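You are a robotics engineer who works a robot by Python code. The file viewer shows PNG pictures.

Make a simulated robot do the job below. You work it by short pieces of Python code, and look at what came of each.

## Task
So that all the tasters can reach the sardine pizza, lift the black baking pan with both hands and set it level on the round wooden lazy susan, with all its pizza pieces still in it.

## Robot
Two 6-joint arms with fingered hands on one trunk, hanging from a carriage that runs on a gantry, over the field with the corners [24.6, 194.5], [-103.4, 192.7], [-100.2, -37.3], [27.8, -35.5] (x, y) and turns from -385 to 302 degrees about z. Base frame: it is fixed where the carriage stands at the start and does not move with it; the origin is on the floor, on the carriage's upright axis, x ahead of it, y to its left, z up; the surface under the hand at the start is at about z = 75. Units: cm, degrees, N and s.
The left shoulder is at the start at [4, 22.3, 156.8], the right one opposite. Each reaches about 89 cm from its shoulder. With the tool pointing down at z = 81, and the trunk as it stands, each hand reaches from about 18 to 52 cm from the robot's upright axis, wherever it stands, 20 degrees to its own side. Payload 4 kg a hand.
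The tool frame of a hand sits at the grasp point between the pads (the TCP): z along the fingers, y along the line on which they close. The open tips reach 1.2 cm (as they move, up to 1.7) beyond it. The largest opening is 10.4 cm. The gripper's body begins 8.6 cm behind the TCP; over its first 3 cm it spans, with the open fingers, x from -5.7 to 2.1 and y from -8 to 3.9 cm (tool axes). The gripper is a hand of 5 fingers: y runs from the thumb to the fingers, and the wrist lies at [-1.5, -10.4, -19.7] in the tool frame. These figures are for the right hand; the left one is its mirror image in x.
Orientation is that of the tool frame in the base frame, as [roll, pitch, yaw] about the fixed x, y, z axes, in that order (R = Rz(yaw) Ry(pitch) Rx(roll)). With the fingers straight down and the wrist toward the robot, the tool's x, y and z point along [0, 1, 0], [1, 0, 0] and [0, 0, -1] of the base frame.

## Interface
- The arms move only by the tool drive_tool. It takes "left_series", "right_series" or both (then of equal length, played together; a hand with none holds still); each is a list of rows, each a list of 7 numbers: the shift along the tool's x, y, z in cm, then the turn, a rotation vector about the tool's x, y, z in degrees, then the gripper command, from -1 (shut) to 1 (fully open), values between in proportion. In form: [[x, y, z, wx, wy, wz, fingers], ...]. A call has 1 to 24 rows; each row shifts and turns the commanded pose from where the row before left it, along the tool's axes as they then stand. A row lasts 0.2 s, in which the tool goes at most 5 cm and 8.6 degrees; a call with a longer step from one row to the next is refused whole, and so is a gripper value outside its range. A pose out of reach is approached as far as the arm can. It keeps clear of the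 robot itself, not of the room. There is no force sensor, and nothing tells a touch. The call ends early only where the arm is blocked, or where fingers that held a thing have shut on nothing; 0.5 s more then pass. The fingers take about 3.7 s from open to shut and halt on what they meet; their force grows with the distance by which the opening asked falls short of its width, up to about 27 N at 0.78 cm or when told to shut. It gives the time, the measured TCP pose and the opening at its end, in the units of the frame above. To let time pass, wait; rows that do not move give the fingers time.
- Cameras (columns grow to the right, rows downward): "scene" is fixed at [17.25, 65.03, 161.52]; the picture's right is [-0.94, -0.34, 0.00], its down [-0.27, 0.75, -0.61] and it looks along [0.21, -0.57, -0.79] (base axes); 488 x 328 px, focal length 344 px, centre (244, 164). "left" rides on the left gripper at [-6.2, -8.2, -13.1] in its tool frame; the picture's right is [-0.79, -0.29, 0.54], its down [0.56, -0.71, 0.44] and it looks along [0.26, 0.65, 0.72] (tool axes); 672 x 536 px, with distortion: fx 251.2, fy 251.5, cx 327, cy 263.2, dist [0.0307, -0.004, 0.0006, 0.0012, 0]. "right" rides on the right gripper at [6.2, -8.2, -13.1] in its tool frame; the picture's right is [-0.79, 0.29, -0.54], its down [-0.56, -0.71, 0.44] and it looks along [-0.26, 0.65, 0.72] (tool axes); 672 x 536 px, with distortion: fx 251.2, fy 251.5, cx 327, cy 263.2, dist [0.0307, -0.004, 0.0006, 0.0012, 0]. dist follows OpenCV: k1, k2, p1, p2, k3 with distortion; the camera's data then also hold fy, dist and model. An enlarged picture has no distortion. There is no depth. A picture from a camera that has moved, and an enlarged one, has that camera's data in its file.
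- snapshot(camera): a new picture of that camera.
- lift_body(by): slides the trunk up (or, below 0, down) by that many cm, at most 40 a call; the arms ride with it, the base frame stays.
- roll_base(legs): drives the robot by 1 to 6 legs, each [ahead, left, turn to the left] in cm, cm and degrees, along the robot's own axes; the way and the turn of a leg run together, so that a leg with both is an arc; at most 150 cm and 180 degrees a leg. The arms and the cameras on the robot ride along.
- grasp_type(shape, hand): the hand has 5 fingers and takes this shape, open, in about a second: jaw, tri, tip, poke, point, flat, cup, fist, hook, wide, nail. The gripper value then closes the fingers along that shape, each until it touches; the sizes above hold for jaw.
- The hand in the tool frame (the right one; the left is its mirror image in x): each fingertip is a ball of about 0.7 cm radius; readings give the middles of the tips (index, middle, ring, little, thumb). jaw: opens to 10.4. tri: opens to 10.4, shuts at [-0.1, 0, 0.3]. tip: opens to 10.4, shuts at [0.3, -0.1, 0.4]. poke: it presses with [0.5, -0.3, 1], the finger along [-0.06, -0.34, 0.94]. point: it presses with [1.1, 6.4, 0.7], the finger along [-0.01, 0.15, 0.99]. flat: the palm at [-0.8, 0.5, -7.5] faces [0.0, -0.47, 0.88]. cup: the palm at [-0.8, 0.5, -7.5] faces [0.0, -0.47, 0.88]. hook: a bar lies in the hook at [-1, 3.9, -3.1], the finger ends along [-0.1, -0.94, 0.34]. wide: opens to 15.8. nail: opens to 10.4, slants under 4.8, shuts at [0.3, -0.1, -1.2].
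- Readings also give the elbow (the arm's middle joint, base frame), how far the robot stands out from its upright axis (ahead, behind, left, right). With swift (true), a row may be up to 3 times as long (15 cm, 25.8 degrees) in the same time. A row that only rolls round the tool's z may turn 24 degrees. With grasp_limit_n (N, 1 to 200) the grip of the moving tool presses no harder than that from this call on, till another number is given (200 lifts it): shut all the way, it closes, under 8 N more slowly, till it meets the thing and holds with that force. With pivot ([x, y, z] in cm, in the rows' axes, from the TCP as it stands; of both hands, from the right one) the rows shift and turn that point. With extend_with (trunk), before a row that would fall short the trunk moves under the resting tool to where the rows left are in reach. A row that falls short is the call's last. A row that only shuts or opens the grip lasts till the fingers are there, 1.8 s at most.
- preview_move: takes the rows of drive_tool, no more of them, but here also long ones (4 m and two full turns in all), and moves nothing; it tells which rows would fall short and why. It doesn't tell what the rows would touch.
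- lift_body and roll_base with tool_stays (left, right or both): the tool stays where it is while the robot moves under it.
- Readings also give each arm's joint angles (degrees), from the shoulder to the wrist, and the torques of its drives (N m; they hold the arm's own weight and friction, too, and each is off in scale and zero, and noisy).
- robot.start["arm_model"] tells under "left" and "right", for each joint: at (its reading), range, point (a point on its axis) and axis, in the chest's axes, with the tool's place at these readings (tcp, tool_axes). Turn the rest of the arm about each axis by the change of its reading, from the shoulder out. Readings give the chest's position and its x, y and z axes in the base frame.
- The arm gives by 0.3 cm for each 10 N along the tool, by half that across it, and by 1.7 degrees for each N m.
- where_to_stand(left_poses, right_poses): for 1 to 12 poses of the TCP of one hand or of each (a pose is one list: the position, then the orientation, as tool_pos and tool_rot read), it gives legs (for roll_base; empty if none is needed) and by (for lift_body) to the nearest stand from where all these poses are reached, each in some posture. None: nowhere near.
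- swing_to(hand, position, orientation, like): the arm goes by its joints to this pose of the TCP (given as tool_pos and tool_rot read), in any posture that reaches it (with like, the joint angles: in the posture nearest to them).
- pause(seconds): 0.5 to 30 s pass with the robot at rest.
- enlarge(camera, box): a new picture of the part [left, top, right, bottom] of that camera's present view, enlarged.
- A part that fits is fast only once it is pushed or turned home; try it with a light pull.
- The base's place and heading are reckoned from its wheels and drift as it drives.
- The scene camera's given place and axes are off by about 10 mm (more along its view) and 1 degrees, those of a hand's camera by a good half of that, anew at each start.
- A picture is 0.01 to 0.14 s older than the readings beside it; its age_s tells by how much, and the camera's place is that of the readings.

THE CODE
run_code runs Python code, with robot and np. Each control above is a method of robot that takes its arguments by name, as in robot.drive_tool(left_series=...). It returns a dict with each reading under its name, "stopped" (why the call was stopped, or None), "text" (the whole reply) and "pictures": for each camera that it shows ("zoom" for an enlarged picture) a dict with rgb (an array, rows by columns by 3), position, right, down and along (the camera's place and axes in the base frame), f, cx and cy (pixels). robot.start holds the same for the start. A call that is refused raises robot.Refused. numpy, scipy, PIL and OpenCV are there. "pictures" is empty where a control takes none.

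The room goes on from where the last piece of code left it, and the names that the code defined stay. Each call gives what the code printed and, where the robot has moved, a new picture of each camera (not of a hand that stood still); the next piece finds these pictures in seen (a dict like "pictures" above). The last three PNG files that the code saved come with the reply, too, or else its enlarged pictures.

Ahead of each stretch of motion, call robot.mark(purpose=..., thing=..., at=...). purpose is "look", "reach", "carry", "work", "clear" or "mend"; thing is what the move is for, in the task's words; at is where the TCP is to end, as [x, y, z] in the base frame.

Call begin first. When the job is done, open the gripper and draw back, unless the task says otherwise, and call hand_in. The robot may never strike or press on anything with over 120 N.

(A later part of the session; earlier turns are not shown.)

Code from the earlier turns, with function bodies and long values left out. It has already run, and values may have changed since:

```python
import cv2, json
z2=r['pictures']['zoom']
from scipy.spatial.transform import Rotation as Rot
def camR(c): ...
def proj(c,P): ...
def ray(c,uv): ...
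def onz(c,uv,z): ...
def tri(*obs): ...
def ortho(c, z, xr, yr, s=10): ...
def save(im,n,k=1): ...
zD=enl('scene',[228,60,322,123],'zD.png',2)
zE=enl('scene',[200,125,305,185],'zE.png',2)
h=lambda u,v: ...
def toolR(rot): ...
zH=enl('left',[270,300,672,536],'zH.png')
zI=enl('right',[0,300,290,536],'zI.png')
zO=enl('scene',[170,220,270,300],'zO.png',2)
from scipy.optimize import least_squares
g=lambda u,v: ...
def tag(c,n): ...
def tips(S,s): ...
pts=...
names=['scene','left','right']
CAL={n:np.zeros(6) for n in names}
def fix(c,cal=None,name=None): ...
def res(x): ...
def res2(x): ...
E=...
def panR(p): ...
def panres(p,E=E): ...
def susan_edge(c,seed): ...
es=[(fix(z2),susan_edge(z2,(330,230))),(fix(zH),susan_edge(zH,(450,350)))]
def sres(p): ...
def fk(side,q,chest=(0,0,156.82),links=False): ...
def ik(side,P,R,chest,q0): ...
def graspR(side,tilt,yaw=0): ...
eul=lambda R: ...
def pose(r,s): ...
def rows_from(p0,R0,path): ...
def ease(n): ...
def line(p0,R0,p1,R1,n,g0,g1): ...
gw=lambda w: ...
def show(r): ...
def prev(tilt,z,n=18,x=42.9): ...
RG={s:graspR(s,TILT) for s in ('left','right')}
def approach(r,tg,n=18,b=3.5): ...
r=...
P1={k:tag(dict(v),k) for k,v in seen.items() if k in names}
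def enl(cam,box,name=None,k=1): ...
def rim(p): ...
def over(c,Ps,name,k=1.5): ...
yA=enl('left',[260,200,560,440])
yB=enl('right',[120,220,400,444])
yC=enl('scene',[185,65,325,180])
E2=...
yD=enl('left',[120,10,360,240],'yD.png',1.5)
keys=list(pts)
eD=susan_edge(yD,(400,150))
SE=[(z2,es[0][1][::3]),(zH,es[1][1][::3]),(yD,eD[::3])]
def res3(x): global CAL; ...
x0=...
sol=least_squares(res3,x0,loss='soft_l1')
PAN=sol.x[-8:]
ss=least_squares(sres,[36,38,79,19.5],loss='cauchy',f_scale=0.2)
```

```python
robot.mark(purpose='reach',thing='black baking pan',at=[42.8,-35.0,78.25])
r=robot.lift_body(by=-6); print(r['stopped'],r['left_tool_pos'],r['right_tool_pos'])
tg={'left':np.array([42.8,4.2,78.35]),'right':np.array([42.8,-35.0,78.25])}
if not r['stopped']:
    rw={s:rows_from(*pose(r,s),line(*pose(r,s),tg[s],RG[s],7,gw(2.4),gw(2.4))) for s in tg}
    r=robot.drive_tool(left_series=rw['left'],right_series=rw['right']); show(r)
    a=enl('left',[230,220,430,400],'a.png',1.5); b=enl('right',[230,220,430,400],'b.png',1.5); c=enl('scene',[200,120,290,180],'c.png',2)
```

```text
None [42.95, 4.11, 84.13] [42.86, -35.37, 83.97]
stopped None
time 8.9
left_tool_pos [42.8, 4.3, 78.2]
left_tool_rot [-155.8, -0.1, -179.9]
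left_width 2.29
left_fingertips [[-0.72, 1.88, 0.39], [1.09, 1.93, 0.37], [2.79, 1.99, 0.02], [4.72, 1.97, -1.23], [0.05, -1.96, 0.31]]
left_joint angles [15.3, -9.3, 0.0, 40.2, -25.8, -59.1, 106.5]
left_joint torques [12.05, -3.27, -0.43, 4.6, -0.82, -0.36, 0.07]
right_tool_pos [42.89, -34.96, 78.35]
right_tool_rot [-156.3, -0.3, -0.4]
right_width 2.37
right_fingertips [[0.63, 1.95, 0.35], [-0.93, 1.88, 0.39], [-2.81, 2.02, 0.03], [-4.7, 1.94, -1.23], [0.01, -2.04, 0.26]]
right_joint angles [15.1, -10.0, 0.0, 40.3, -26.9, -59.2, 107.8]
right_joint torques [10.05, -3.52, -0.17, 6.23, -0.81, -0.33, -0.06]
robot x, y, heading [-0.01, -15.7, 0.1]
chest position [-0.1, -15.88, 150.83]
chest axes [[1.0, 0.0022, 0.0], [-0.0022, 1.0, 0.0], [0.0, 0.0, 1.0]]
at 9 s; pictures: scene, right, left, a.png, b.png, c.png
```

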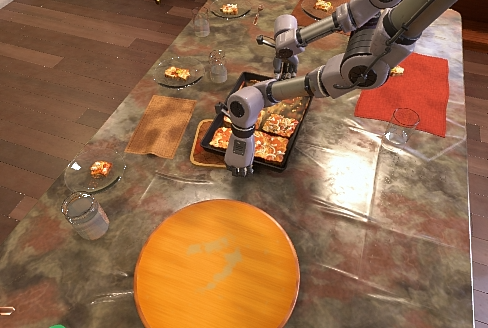

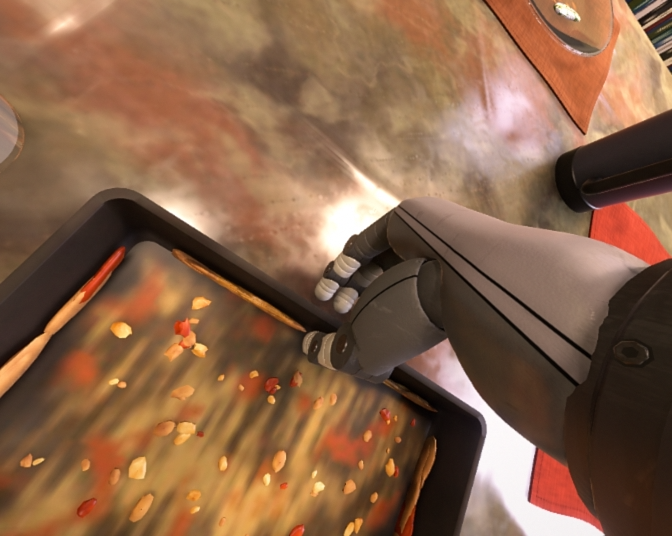

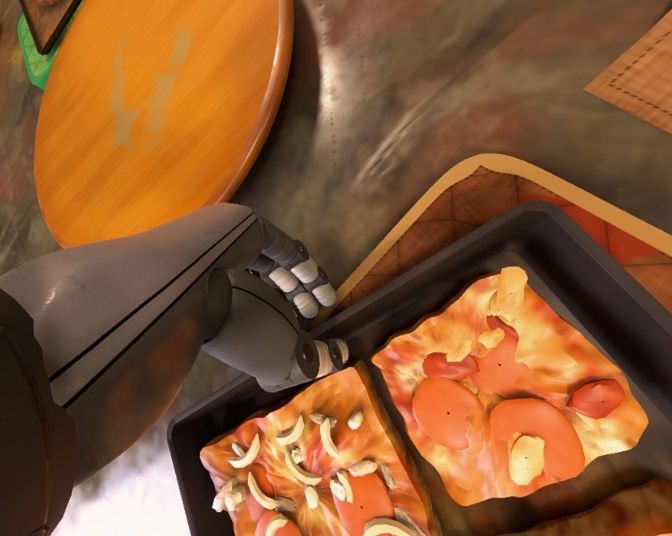

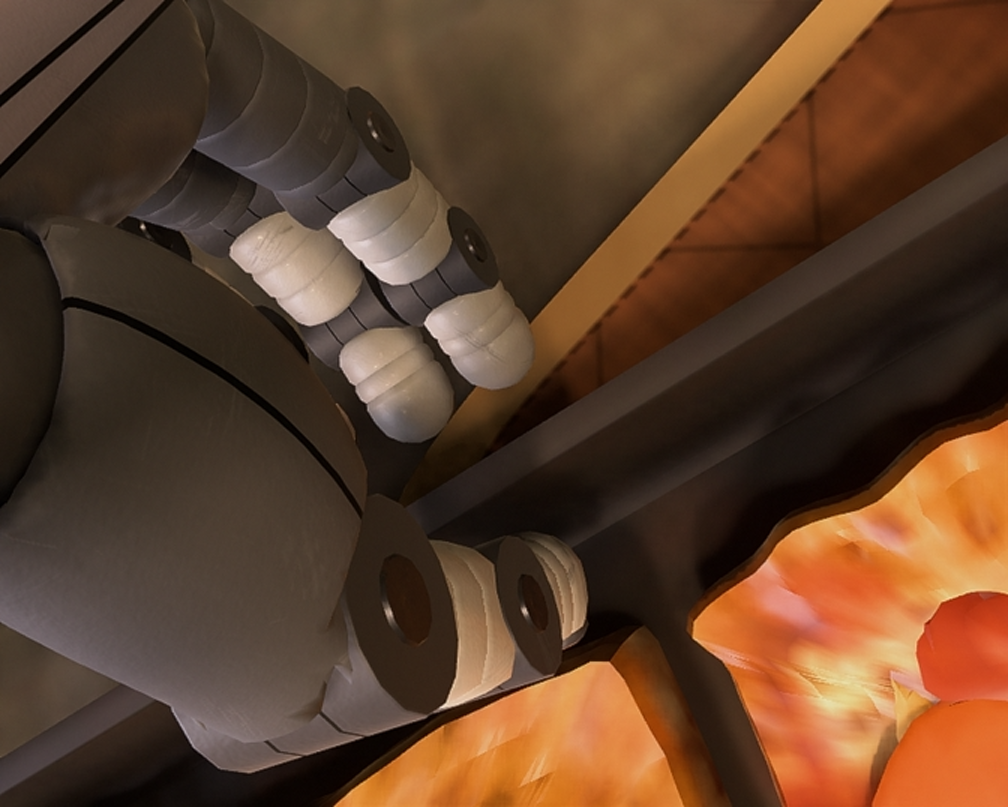

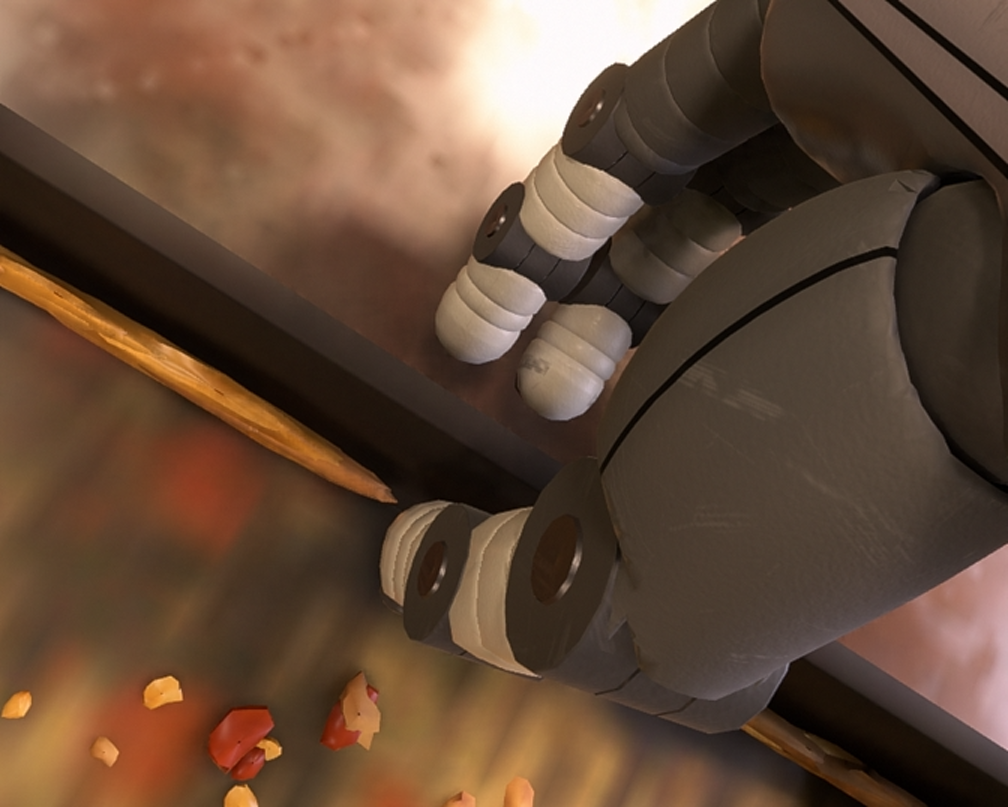

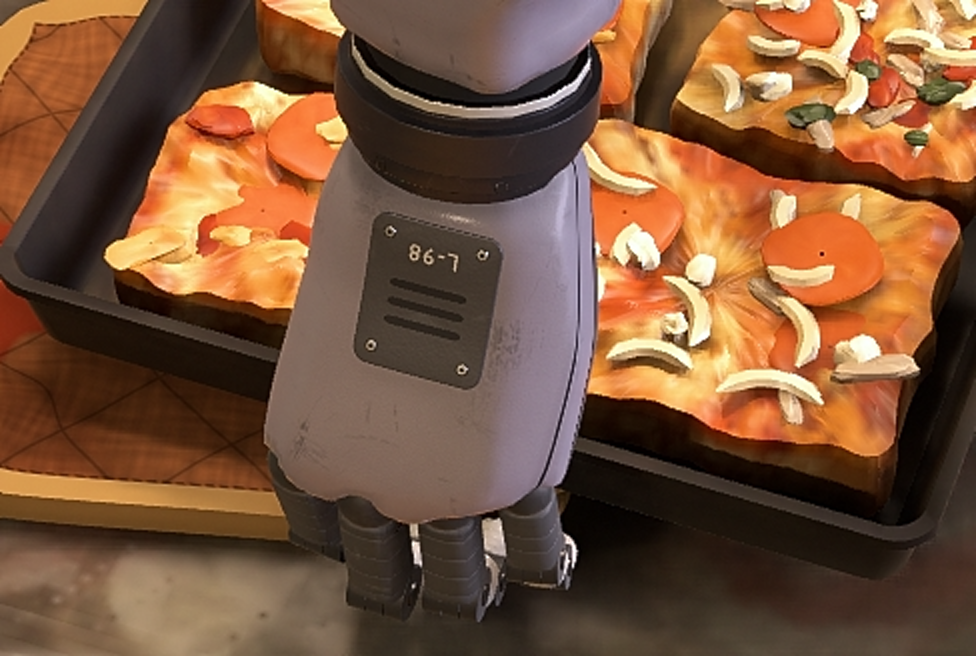

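```python
P2={k:tag(dict(v),k) for k,v in seen.items() if k in names}; r2=r
over(P2['left'],[rim(PAN),tips(r,'left')],'a.png');over(P2['right'],[rim(PAN),tips(r,'right')],'b.png')
print(tips(r,'left'),tips(r,'right'))
c=enl('scene',[235,40,325,110]); over(c,[rim(PAN),tips(r,'right')],'c.png',2)
```

```text
[[43.52  5.86 77.07]
 [41.71  5.91 77.07]
 [40.01  6.1  77.37]
 [38.08  6.59 78.52]
 [42.75  2.39 78.72]] [[ 43.51 -36.61  77.25]
 [ 41.95 -36.52  77.23]
 [ 40.07 -36.78  77.5 ]
 [ 38.17 -37.2   78.67]
 [ 42.91 -32.99  78.93]]
at 9 s; pictures: a.png, b.png, c.png
```

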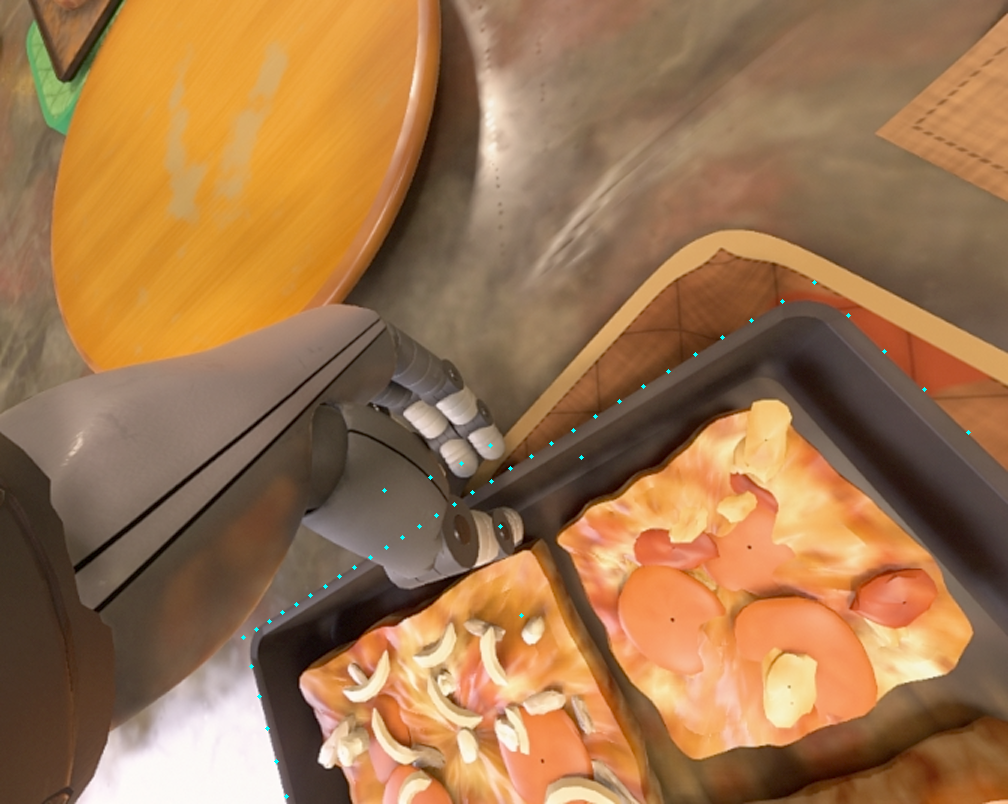

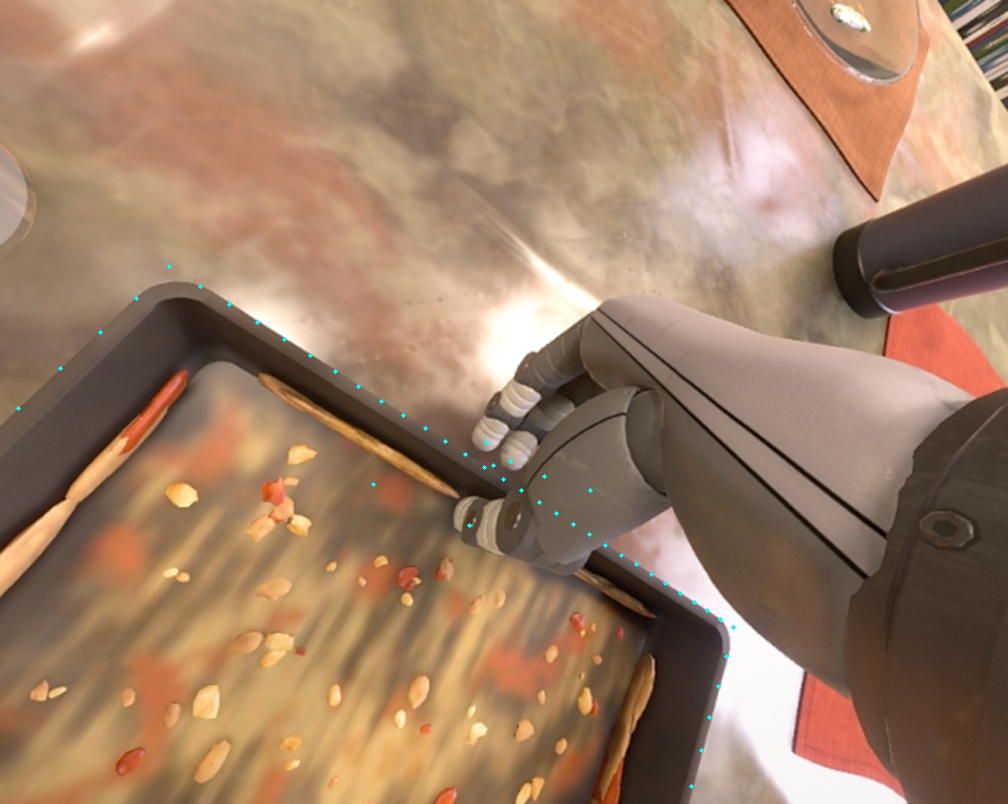

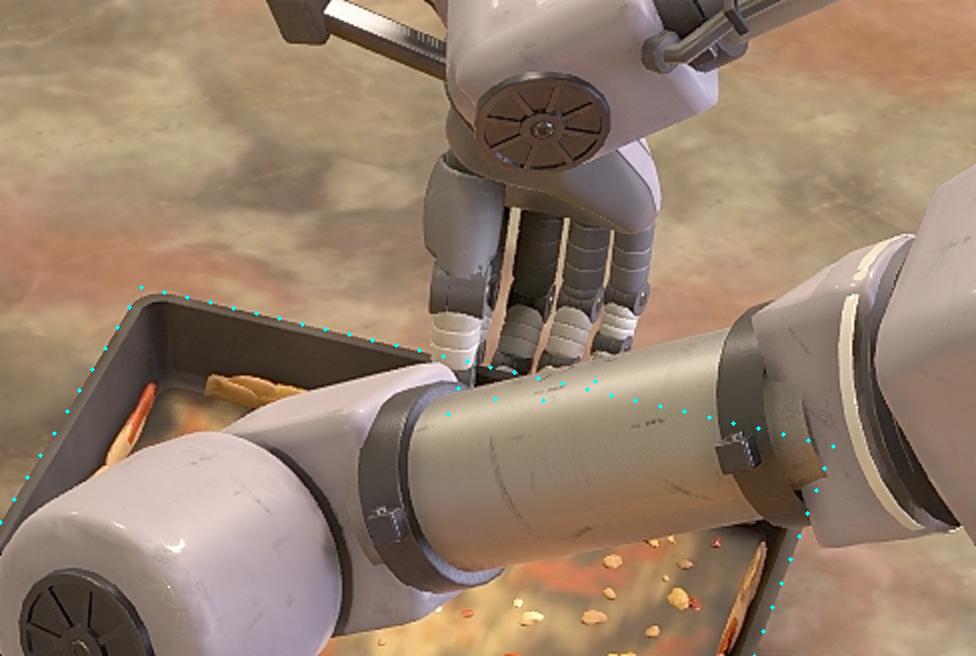

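```python
def shift(s,d,fr,gs):
    fr=np.diff(np.r_[0,fr]); v=RG[s].T@np.array(d,float)
    return [[float(x) for x in np.r_[v*f,0,0,0,gv]] for f,gv in zip(fr,gs)]
robot.mark(purpose='reach',thing='black baking pan',at=[42.8,-34.55,78.15])
fr=[0.27,0.54,0.8,1,1,1]; gs=[gw(1.8),gw(1.25),gw(0.7),-1,-1,-1]
gs=[-1]*6
r=robot.drive_tool(left_series=shift('left',[0,-0.95,0],fr,gs),right_series=shift('right',[-0.05,0.4,-0.2],fr,gs)); show(r)
print(tips(r,'left'),tips(r,'right'))
a=enl('left',[230,220,430,400],'a.png',1.5); b=enl('right',[230,220,430,400],'b.png',1.5)
```

```text
stopped None
time 10.6
left_tool_pos [42.77, 3.53, 78.3]
left_tool_rot [-156.0, 0.0, 179.9]
left_width 0.0
left_fingertips [[-0.65, 0.53, 0.28], [1.04, 0.56, 0.38], [2.55, 0.53, 0.08], [4.4, 0.23, -1.23], [0.0, -0.68, 0.3]]
left_joint angles [15.6, -10.2, 0.0, 39.4, -27.0, -58.9, 107.4]
left_joint torques [12.43, -4.78, -0.3, 4.49, -0.66, -0.3, 0.22]
right_tool_pos [42.9, -34.64, 78.06]
right_tool_rot [-156.4, -0.2, -0.2]
right_width 0.1
right_fingertips [[0.6, 0.32, 0.34], [-1.04, 0.37, 0.23], [-2.53, 0.31, 0.1], [-4.26, 0.18, -1.15], [-0.04, -0.93, 0.22]]
right_joint angles [15.7, -10.3, 0.0, 38.7, -27.7, -58.4, 108.7]
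right_joint torques [10.78, -3.96, -0.27, 5.84, -0.92, -0.26, 0.15]
robot x, y, heading [-0.01, -15.7, 0.1]
chest position [-0.1, -15.86, 150.83]
chest axes [[1.0, 0.0022, 0.0001], [-0.0022, 1.0, 0.0003], [-0.0001, -0.0003, 1.0]]
[[43.42  3.9  77.83]
 [41.73  3.89 77.73]
 [40.22  3.99 78.01]
 [38.37  4.25 79.33]
 [42.77  2.79 78.3 ]] [[ 43.5  -34.8   77.62]
 [ 41.86 -34.88  77.7 ]
 [ 40.37 -34.88  77.84]
 [ 38.63 -35.25  79.03]
 [ 42.86 -33.7   78.23]]
at 11 s; pictures: scene, right, left, a.png, b.png
```

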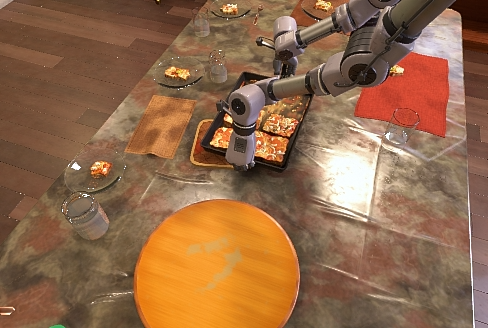

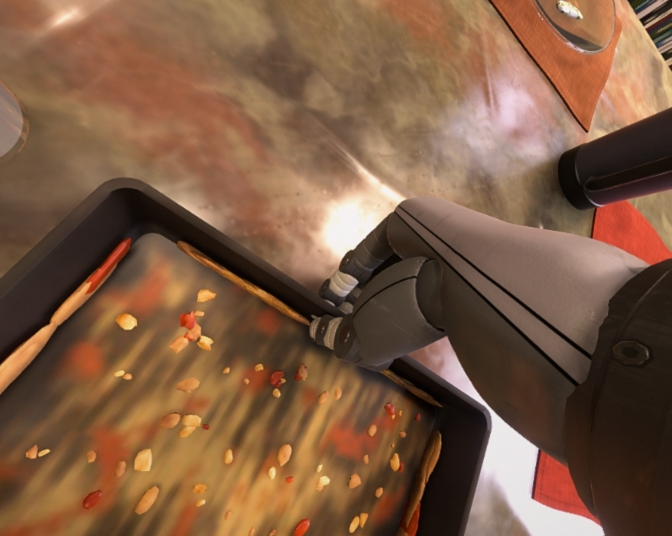

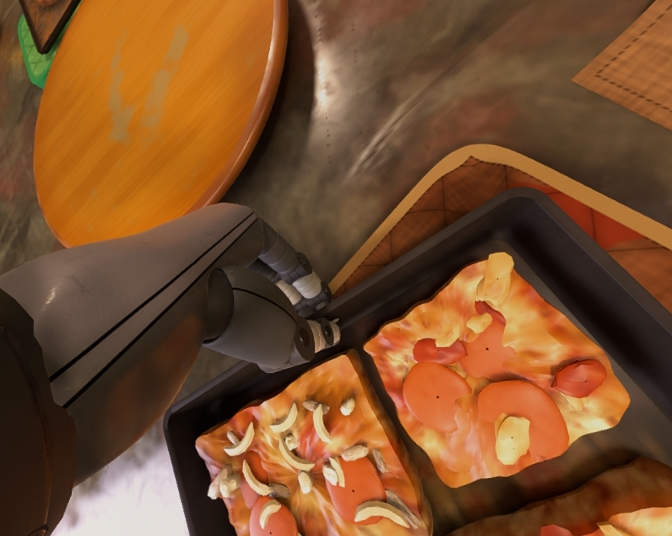

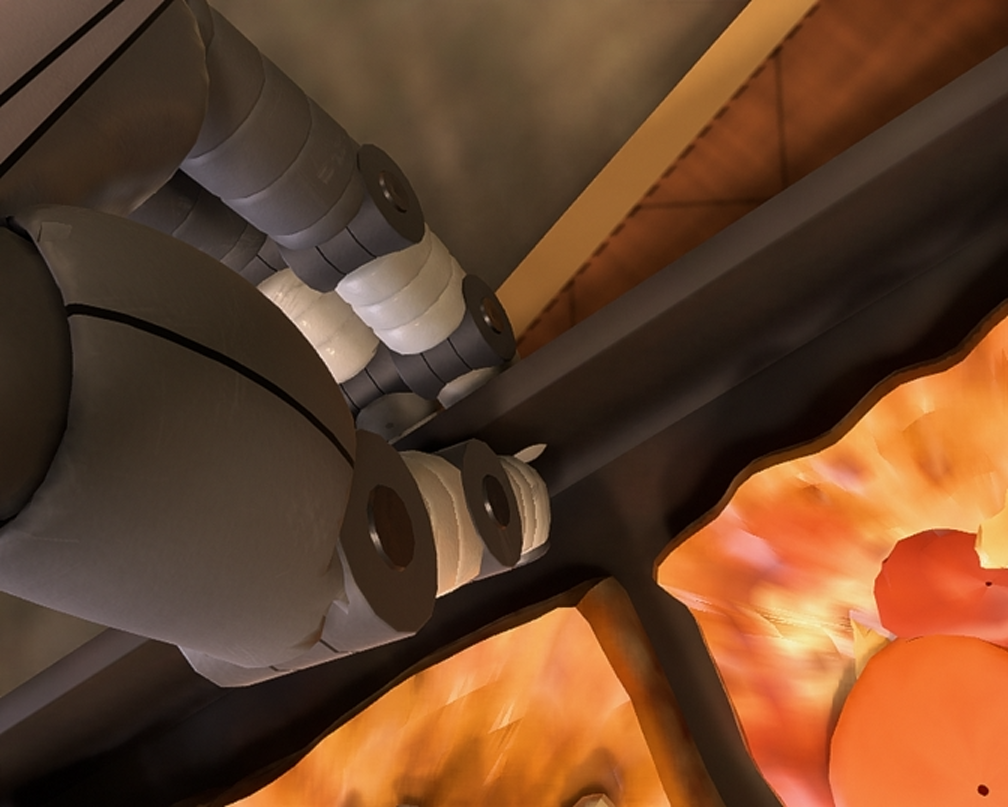

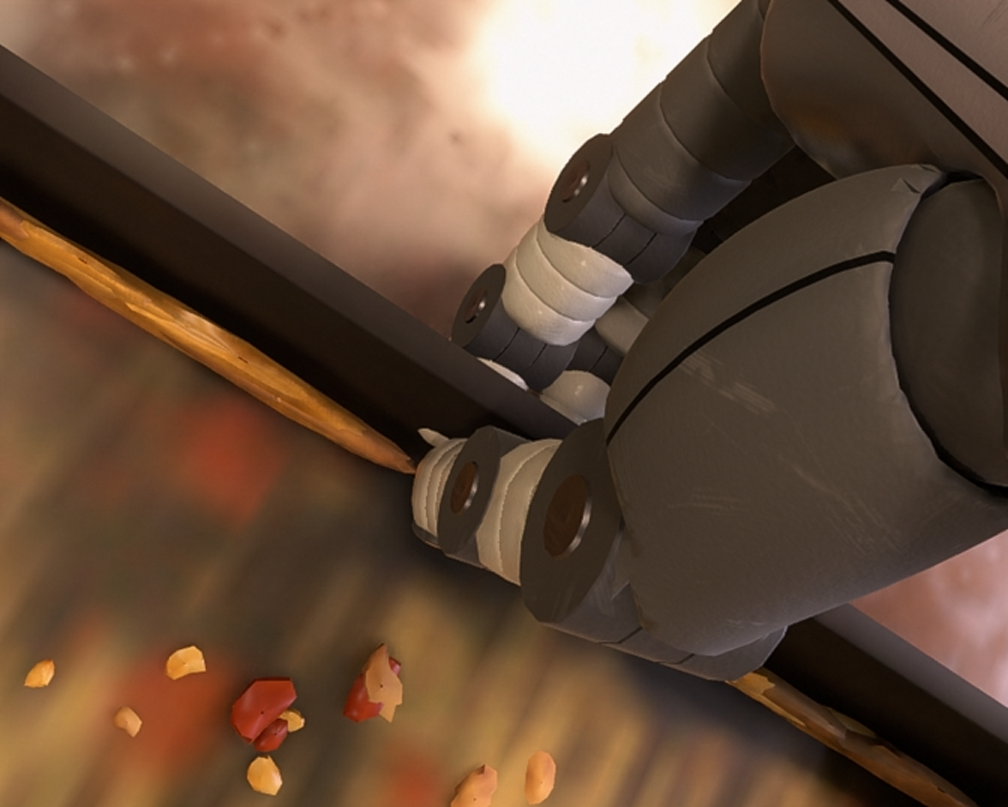

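```python
P3={k:tag(dict(v),k) for k,v in seen.items() if k in names}; r3=r
n=10
L=shift('left',[0,0,6.2],ease(n),[-1]*n);R_=shift('right',[0,0,6.2],ease(n),[-1]*n)
t=robot.preview_move(left_series=L,right_series=R_)['text'];print(t[:300])
if t.startswith('every row'):
    robot.mark(purpose='carry',thing='black baking pan',at=[42.8,-34.6,84.3])
    r=robot.drive_tool(left_series=L,right_series=R_); show(r)
    c=enl('scene',[185,50,335,180]); PU=PAN+[0,0,6.1,0,0,0,0,0]; over(c,[rim(PU)],'c.png',2)
    for s in ('left','right'): over(tag(robot.snapshot(camera=s)['pictures'][s],s),[rim(PU)],s+'_o.png',1.3)
```

```text
left hand would fall short: row 6, 7, 8, 9 (row 6: the arm would meet the robot's body; short by 0.6 cm and 0.0 degrees; the last pose is in reach with the trunk moved by 5.0 cm; with extend_with the robot looks for a place from which the rows are in reach)
right hand would fall short: row 6, 7, 8,
at 11 s; pictures: scene
```

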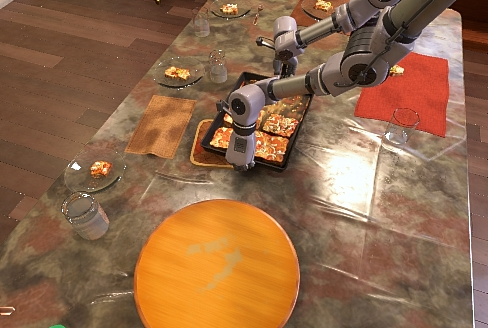

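```python
n=7
L=shift('left',[0,0,3],ease(n),[-1]*n);R_=shift('right',[0,0,3],ease(n),[-1]*n)
t=robot.preview_move(left_series=L,right_series=R_)['text'];print(t[:100])
if t.startswith('every row'):
    robot.mark(purpose='carry',thing='black baking pan',at=[42.8,-34.6,84.6])
    r=robot.drive_tool(left_series=L,right_series=R_); show(r)
    c=enl('scene',[185,50,335,180]); PU=PAN+[0,0,2.8,0,0,0,0,0]; over(c,[rim(PU)],'c.png',2)
    for s in ('left','right'): over(tag(robot.snapshot(camera=s)['pictures'][s],s),[rim(PU)],s+'_o.png',1.3)
```

```text
every row is in reach
left fingertips at the last pose, as now bent (base frame): [[43.4, 3.7, 80.8]
stopped None
time 13.2
left_tool_pos [42.8, 3.3, 81.34]
left_tool_rot [-156.0, 0.0, 179.8]
left_width 0.0
left_fingertips [[-0.59, 0.67, 0.39], [1.06, 0.59, 0.57], [2.55, 0.53, 0.08], [4.43, 0.22, -1.24], [0.0, -0.68, 0.3]]
left_joint angles [11.4, -11.1, 0.0, 52.3, -26.2, -66.7, 103.0]
left_joint torques [14.8, -3.31, -0.28, 6.68, -1.32, -0.31, 0.29]
right_tool_pos [42.73, -34.6, 81.13]
right_tool_rot [-156.2, 0.0, -0.1]
right_width 0.0
right_fingertips [[0.6, 0.32, 0.34], [-0.98, 0.35, 0.36], [-2.53, 0.31, 0.1], [-4.33, 0.14, -1.22], [-0.04, -0.93, 0.22]]
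right_joint angles [11.6, -11.3, 0.0, 51.4, -26.8, -66.3, 104.1]
right_joint torques [12.47, -4.64, -0.13, 7.69, -1.27, -0.15, 0.11]
robot x, y, heading [-0.01, -15.7, 0.1]
chest position [-0.14, -15.88, 150.83]
chest axes [[1.0, 0.0022, -0.0005], [-0.0022, 1.0, 0.0], [0.0005, 0.0, 1.0]]
at 13 s; pictures: scene, right, left, c.png, left_o.png, right_o.png
```

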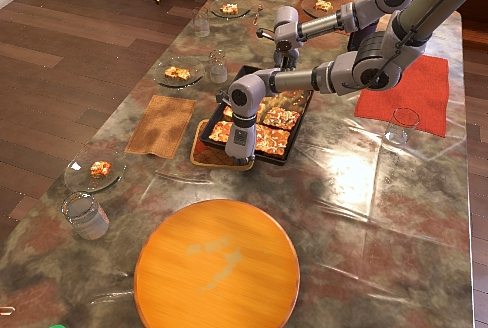

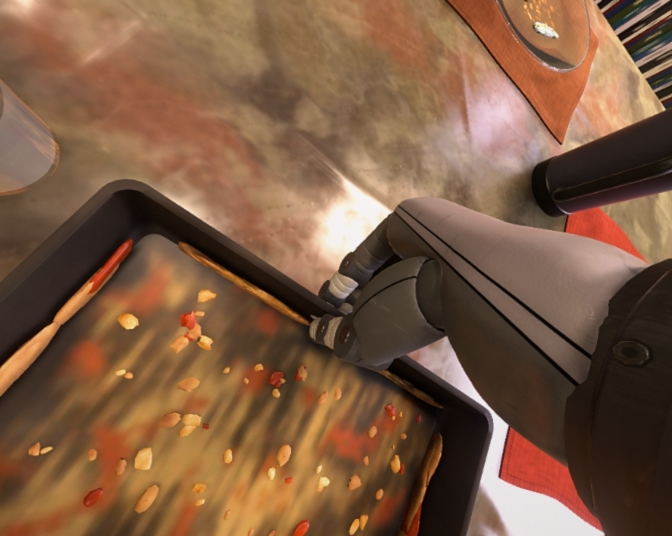

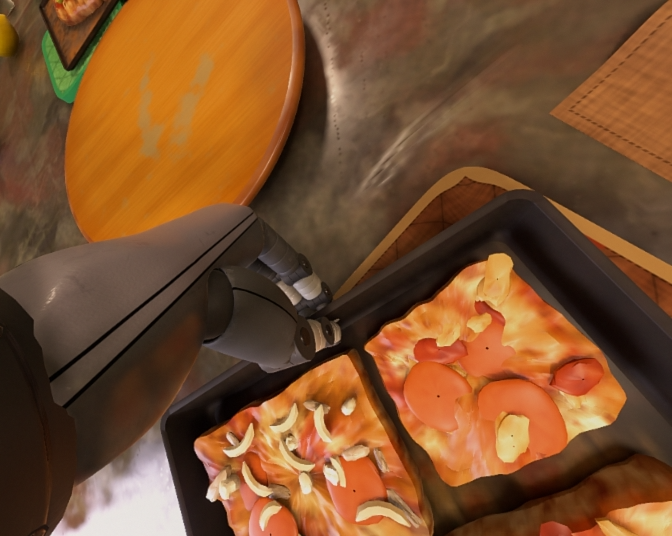

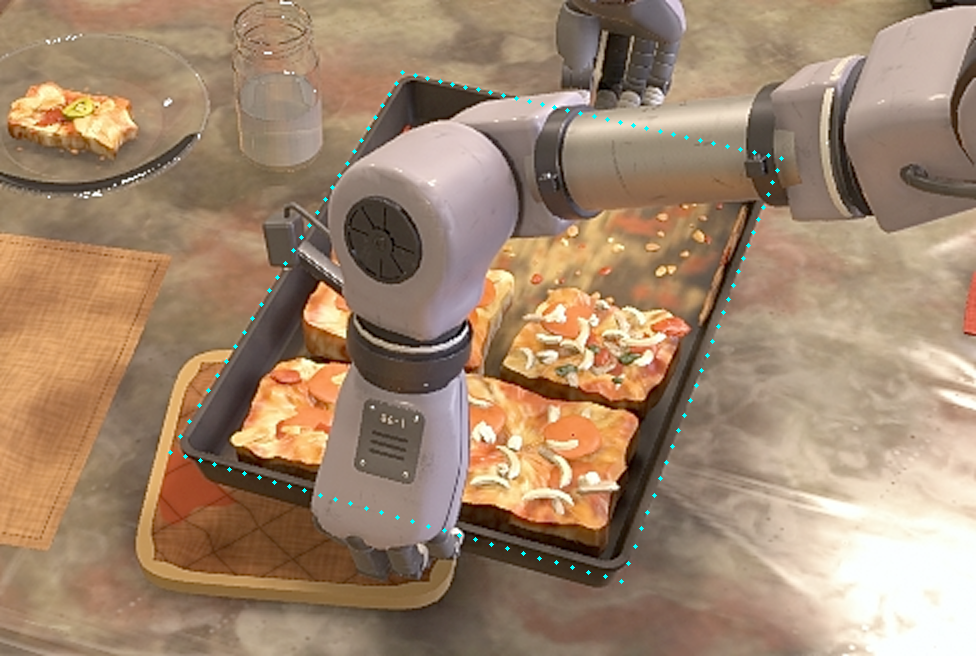

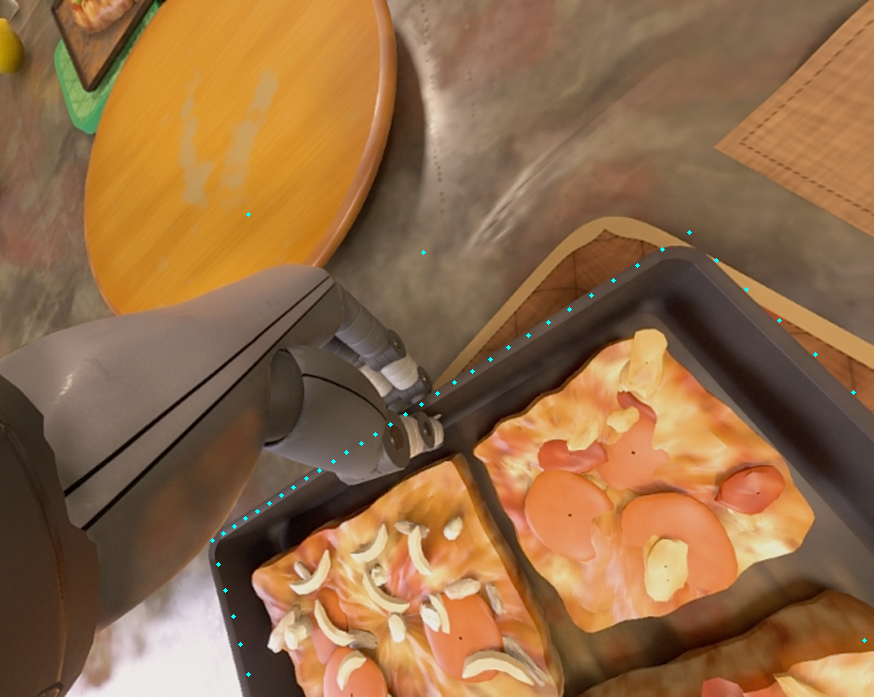

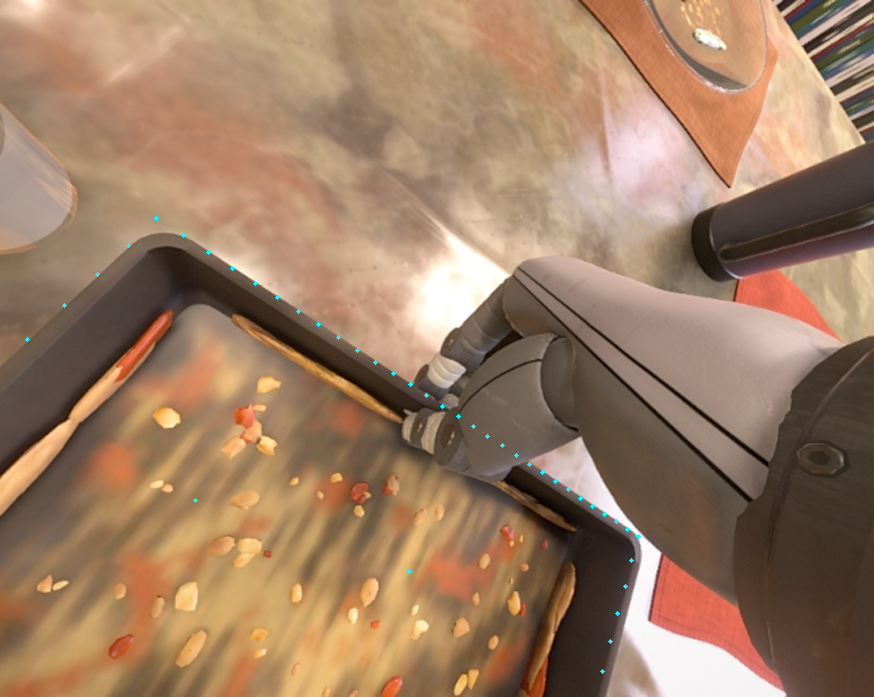

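```python
robot.mark(purpose='carry',thing='black baking pan to the round wooden lazy susan',at=[36.2,18.65,85.1])
r=robot.lift_body(by=4); print(r['stopped'],r['left_tool_pos'],r['right_tool_pos'],r['left_joint torques'],r['right_joint torques'])
if not r['stopped']:
    r=robot.roll_base(legs=[[-6.5,53.25,0]]); show(r)
```

```text
None [42.85, 3.38, 85.38] [42.84, -34.74, 85.07] [13.9, -3.63, -0.29, 7.11, -1.4, -0.39, 0.21] [11.85, -4.23, -0.26, 8.14, -1.33, -0.33, 0.03]
stopped None
time 17.7
left_tool_pos [36.25, 56.3, 85.33]
left_tool_rot [-156.1, 0.1, 179.8]
left_width 0.0
left_fingertips [[-0.61, 0.65, 0.4], [0.96, 0.55, 0.47], [2.58, 0.4, 0.03], [4.43, 0.22, -1.24], [-0.13, -0.72, 0.34]]
left_joint angles [11.3, -11.1, 0.0, 52.4, -26.3, -66.6, 103.3]
left_joint torques [15.21, -4.0, -0.38, 6.54, -1.15, -0.12, 0.35]
right_tool_pos [36.11, 18.22, 85.15]
right_tool_rot [-156.2, 0.0, -0.1]
right_width 0.0
right_fingertips [[0.6, 0.32, 0.34], [-0.96, 0.38, 0.25], [-2.6, 0.28, 0.0], [-4.33, 0.14, -1.22], [-0.04, -0.93, 0.22]]
right_joint angles [11.7, -11.3, 0.0, 51.3, -26.8, -66.3, 104.1]
right_joint torques [12.53, -4.79, -0.18, 8.08, -1.15, -0.2, 0.11]
robot x, y, heading [-6.85, 37.17, 0.1]
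chest position [-6.61, 37.04, 154.71]
chest axes [[1.0, 0.0007, -0.0006], [-0.0007, 1.0, 0.0001], [0.0006, -0.0001, 1.0]]
at 18 s; pictures: scene, right, left
```

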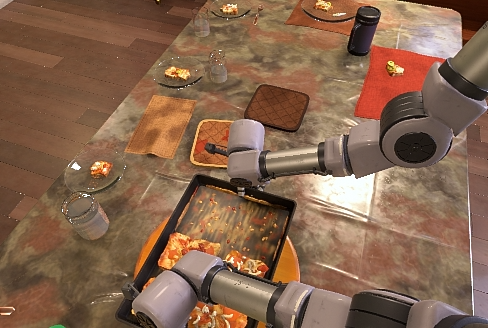

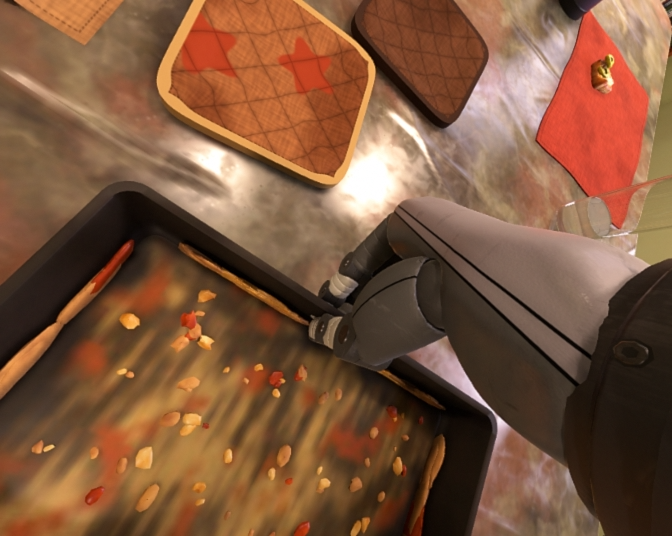

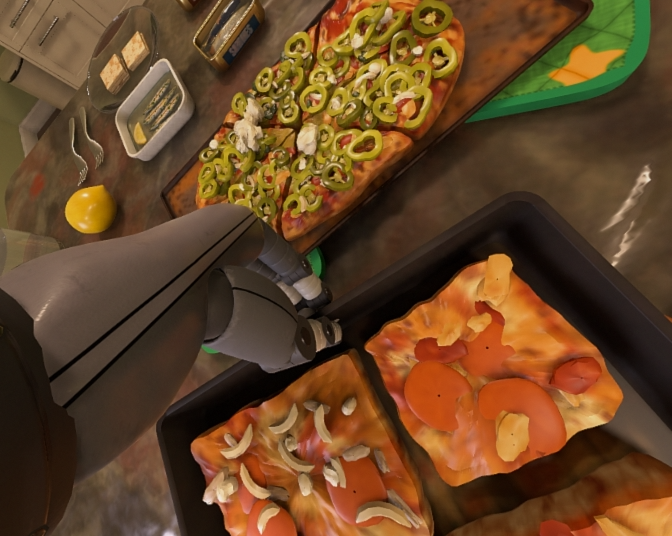

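```python
P4={k:tag(dict(v),k) for k,v in seen.items() if k in names}; r4=r
mid=lambda r:(np.array(r['left_tool_pos'])+r['right_tool_pos'])/2
PU=PAN.copy();PU[:3]+=mid(r)-mid(r3);print(PU)
th=np.linspace(0,2*np.pi,120)
circ=lambda p:np.c_[p[0]+p[3]*np.cos(th),p[1]+p[3]*np.sin(th),np.full(120,p[2])]
wC=enl('scene',[105,165,320,328]); over(wC,[rim(PU),circ(ss.x)],'c.png',2)
for s in ('left','right'): over(P4[s],[rim(PU),[[56.6,7.74,76.37],[63.78,8.47,75.1]]],s+'_o.png',1.5)
print('susan top',tri((fix(yD),g(528,440)),(fix(zH),(305,400)),(fix(zO),h(345,225))),tri((fix(yD),g(368,410)),(fix(zO),h(415,540))),tri((fix(yD),g(313,432)),(fix(zO),h(490,630))))
```

```text
[35.76 37.24 86.92  0.17  0.19  0.07 28.1  39.3 ]
susan top (array([41.31, 33.61, 78.79]), [0.05706240431951175, 0.041790123487953655, 0.030669141851466773]) (array([35.38, 41.63, 78.58]), [0.03184071444954965, 0.03184071444954704]) (array([32.36, 43.19, 78.57]), [0.02727617583391279, 0.027276175833906163])
at 18 s; pictures: c.png, left_o.png, right_o.png
```

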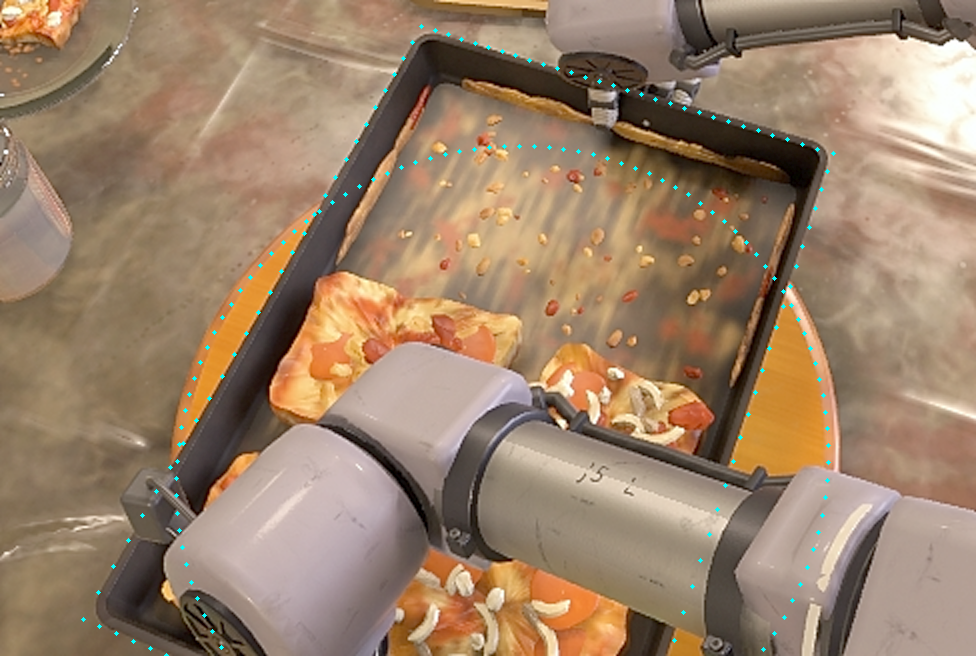

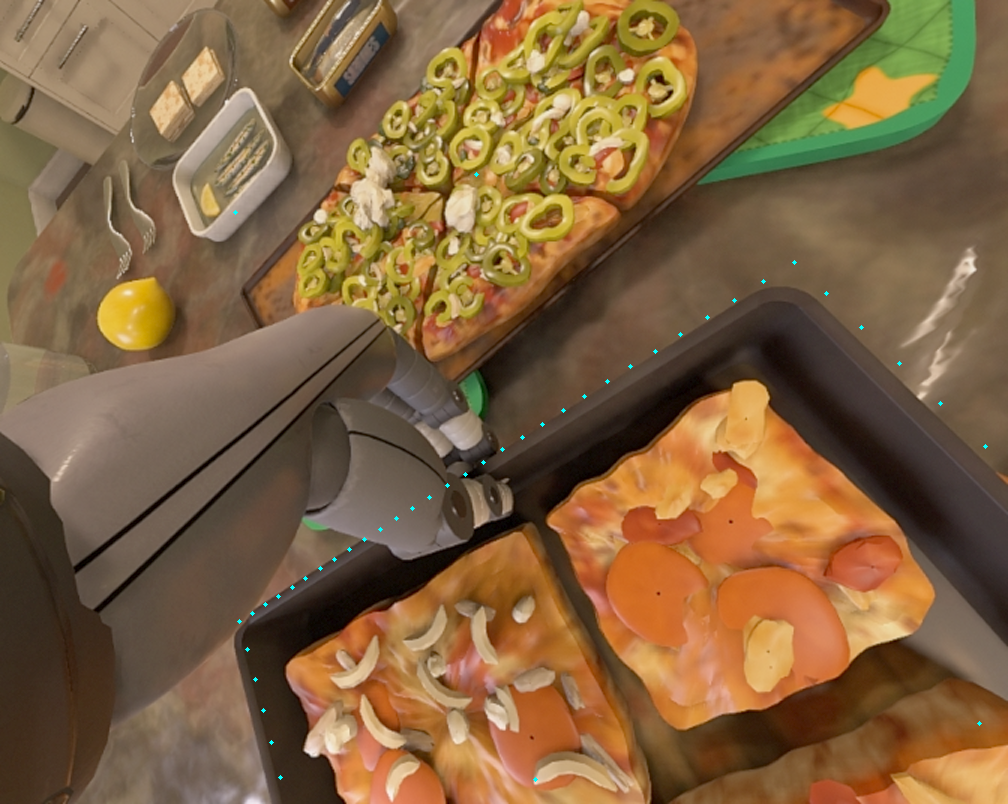

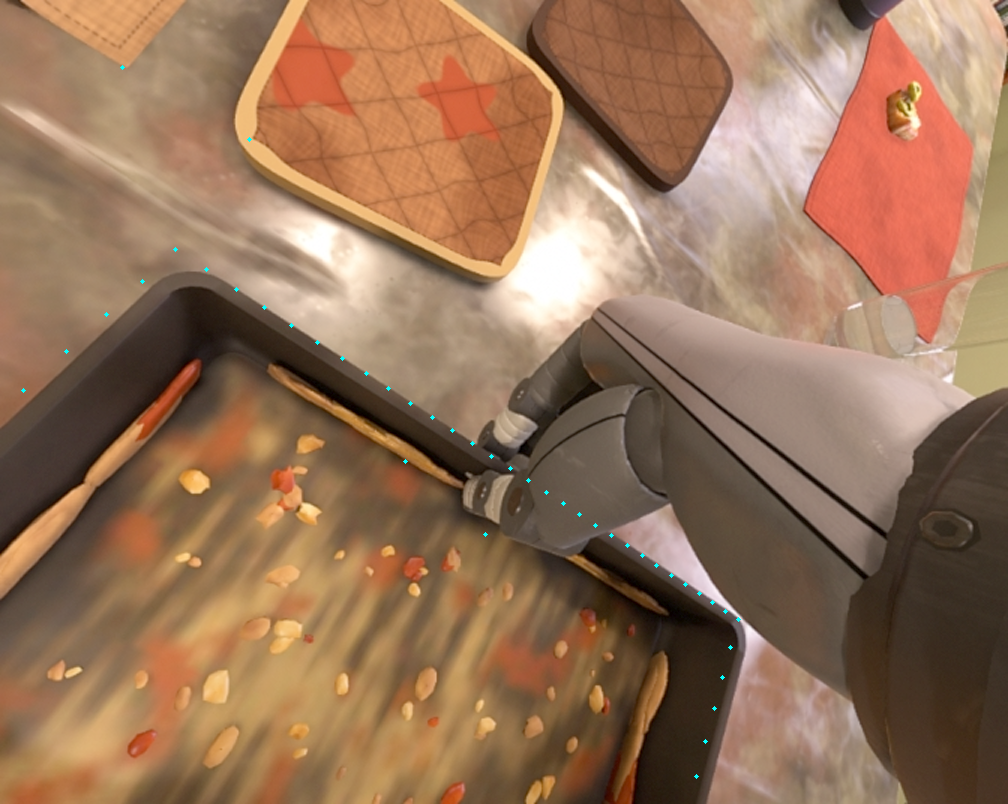

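```python
E4=[(P4['right'],g(140,291),'+x'),(P4['right'],g(5,424),'+x'),(P4['right'],g(230,284),'-y'),(P4['right'],g(450,427),'-y'),(P4['right'],g(720,601),'-y'),(P4['right'],g(744,650),'-x'),(P4['right'],g(714,790),'-x'),
(P4['left'],g(740,298),'+y'),(P4['left'],g(530,447),'+y'),(P4['left'],g(260,607),'+y'),(P4['left'],g(830,306),'+x'),(P4['left'],g(1000,479),'+x'),(P4['left'],g(237,650),'-x'),(P4['left'],g(266,790),'-x'),
(wC,h(445,33),'-y'),(wC,h(810,139),'-y'),(wC,h(405,50),'+x'),(wC,h(200,420),'+x'),(wC,h(105,585),'+x'),(wC,h(826,170),'-x'),(wC,h(735,455),'-x'),(wC,h(677,640),'-x')]
s4=least_squares(lambda p:panres(np.r_[p,PAN[6:]],E4),PU[:6],loss='soft_l1',f_scale=0.15);print(s4.x,s4.fun)
# in-hand turn from marks
X=dict(zip(keys,sol.x[18:-8].reshape(-1,3)))
O=[('redtip',P4['right'],g(199,361)),('crumb1',P4['right'],g(194,481)),('crumb2',P4['right'],g(310,443)),('c3',P4['right'],g(426,682)),('c4',P4['right'],g(596,698)),('c5',P4['right'],g(452,792)),
('t1',P4['left'],g(731,522)),('t2',P4['left'],g(658,593)),('t3',P4['left'],g(768,651)),
('redtip',wC,h(429,86)),('crumb1',wC,h(439,148)),('crumb2',wC,h(494,119)),('c3',wC,h(598,236)),('c4',wC,h(738,243)),('c5',wC,h(630,296))]
def mres(p,O=O):
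    R=Rot.from_euler('xyz',p[3:],degrees=True).as_matrix();o=[]
    for k,c,uv in O:
        P=R@(X[k]-PAN[:3])+p[:3];f=fix(c);o+=list((proj(f,P)[0]-uv)/c['f']*np.linalg.norm(P-f['position']))
    return np.array(o)
s5=least_squares(mres,np.r_[PU[:3],0,0,0]);print(s5.x,s5.fun)
```

```text
[35.7  37.15 87.11 -0.1   1.87  0.17] [-0.06 -0.14 -0.03 -0.06  0.02  0.07 -0.11 -0.06  0.44 -0.05  0.06 -0.08
  0.13 -0.08  0.02 -0.    0.23  0.    0.08  0.05 -0.01 -0.08]
[35.82 37.17 87.02 -0.18  2.6  -0.01] [-0.09 -0.13 -0.06 -0.1  -0.06 -0.07 -0.   -0.06 -0.   -0.08 -0.01  0.15
 -0.06 -0.01  0.   -0.01  0.04 -0.03  0.1   0.04  0.07  0.03  0.09  0.07
  0.05  0.02  0.11  0.05  0.07  0.01]
at 18 s; pictures: none, as the robot has not moved
```

```python
n=12
dR=Rot.from_euler('y',-2.2,degrees=True).as_matrix()
rw={s:rows_from(np.zeros(3),RG[s],line(np.zeros(3),RG[s],np.array([0.05,0.45,-4.95]),dR@RG[s],n,-1,-1)) for s in RG}
t=robot.preview_move(left_series=rw['left'],right_series=rw['right'])['text'];print(t[:200])
if t.startswith('every row'):
    robot.mark(purpose='carry',thing='black baking pan onto the round wooden lazy susan',at=[36.2,18.65,80.2])
    r=robot.drive_tool(left_series=rw['left'],right_series=rw['right']); show(r)
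    PD=np.r_[35.82,37.62,82.2,0,0,0.1,PAN[6:]]
    vC=enl('scene',[105,165,320,328]); over(vC,[rim(PD),circ(ss.x)],'c.png',2)
    V={s:tag(robot.snapshot(camera=s)['pictures'][s],s) for s in RG}
    for s in RG: over(V[s],[rim(PD)],s+'_o.png',1.5)
```

```text
every row is in reach
left fingertips at the last pose, as now bent (base frame): [[36.8, 56.9, 79.8], [35.2, 56.9, 79.6], [33.6, 56.9, 80.1], [31.7, 57.3, 81.3], [36.3, 55.8, 80.4]]
right fingertips 
stopped None
time 20.6
left_tool_pos [36.3, 56.69, 80.59]
left_tool_rot [-156.3, 2.3, 179.9]
left_width 0.0
left_fingertips [[-0.62, 0.47, 0.34], [1.02, 0.55, 0.41], [2.58, 0.4, 0.03], [4.4, 0.3, -1.28], [-0.02, -0.68, 0.27]]
left_joint angles [16.9, -9.3, 0.0, 32.9, -28.7, -52.0, 111.0]
left_joint torques [12.81, -3.2, -0.31, 5.07, -0.84, -0.29, 0.33]
right_tool_pos [36.22, 18.71, 80.38]
right_tool_rot [-156.3, -2.1, 0.0]
right_width 0.0
right_fingertips [[0.6, 0.32, 0.34], [-0.96, 0.38, 0.25], [-2.57, 0.17, -0.01], [-4.33, 0.14, -1.22], [-0.04, -0.93, 0.22]]
right_joint angles [17.7, -10.2, 0.0, 30.9, -30.1, -51.4, 112.8]
right_joint torques [10.59, -4.03, -0.15, 5.95, -0.8, -0.26, 0.12]
robot x, y, heading [-6.85, 37.21, 0.1]
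chest position [-6.59, 37.08, 154.73]
chest axes [[1.0, 0.0007, -0.0003], [-0.0007, 1.0, 0.0], [0.0003, 0.0, 1.0]]
at 21 s; pictures: scene, right, left, c.png, left_o.png, right_o.png
```

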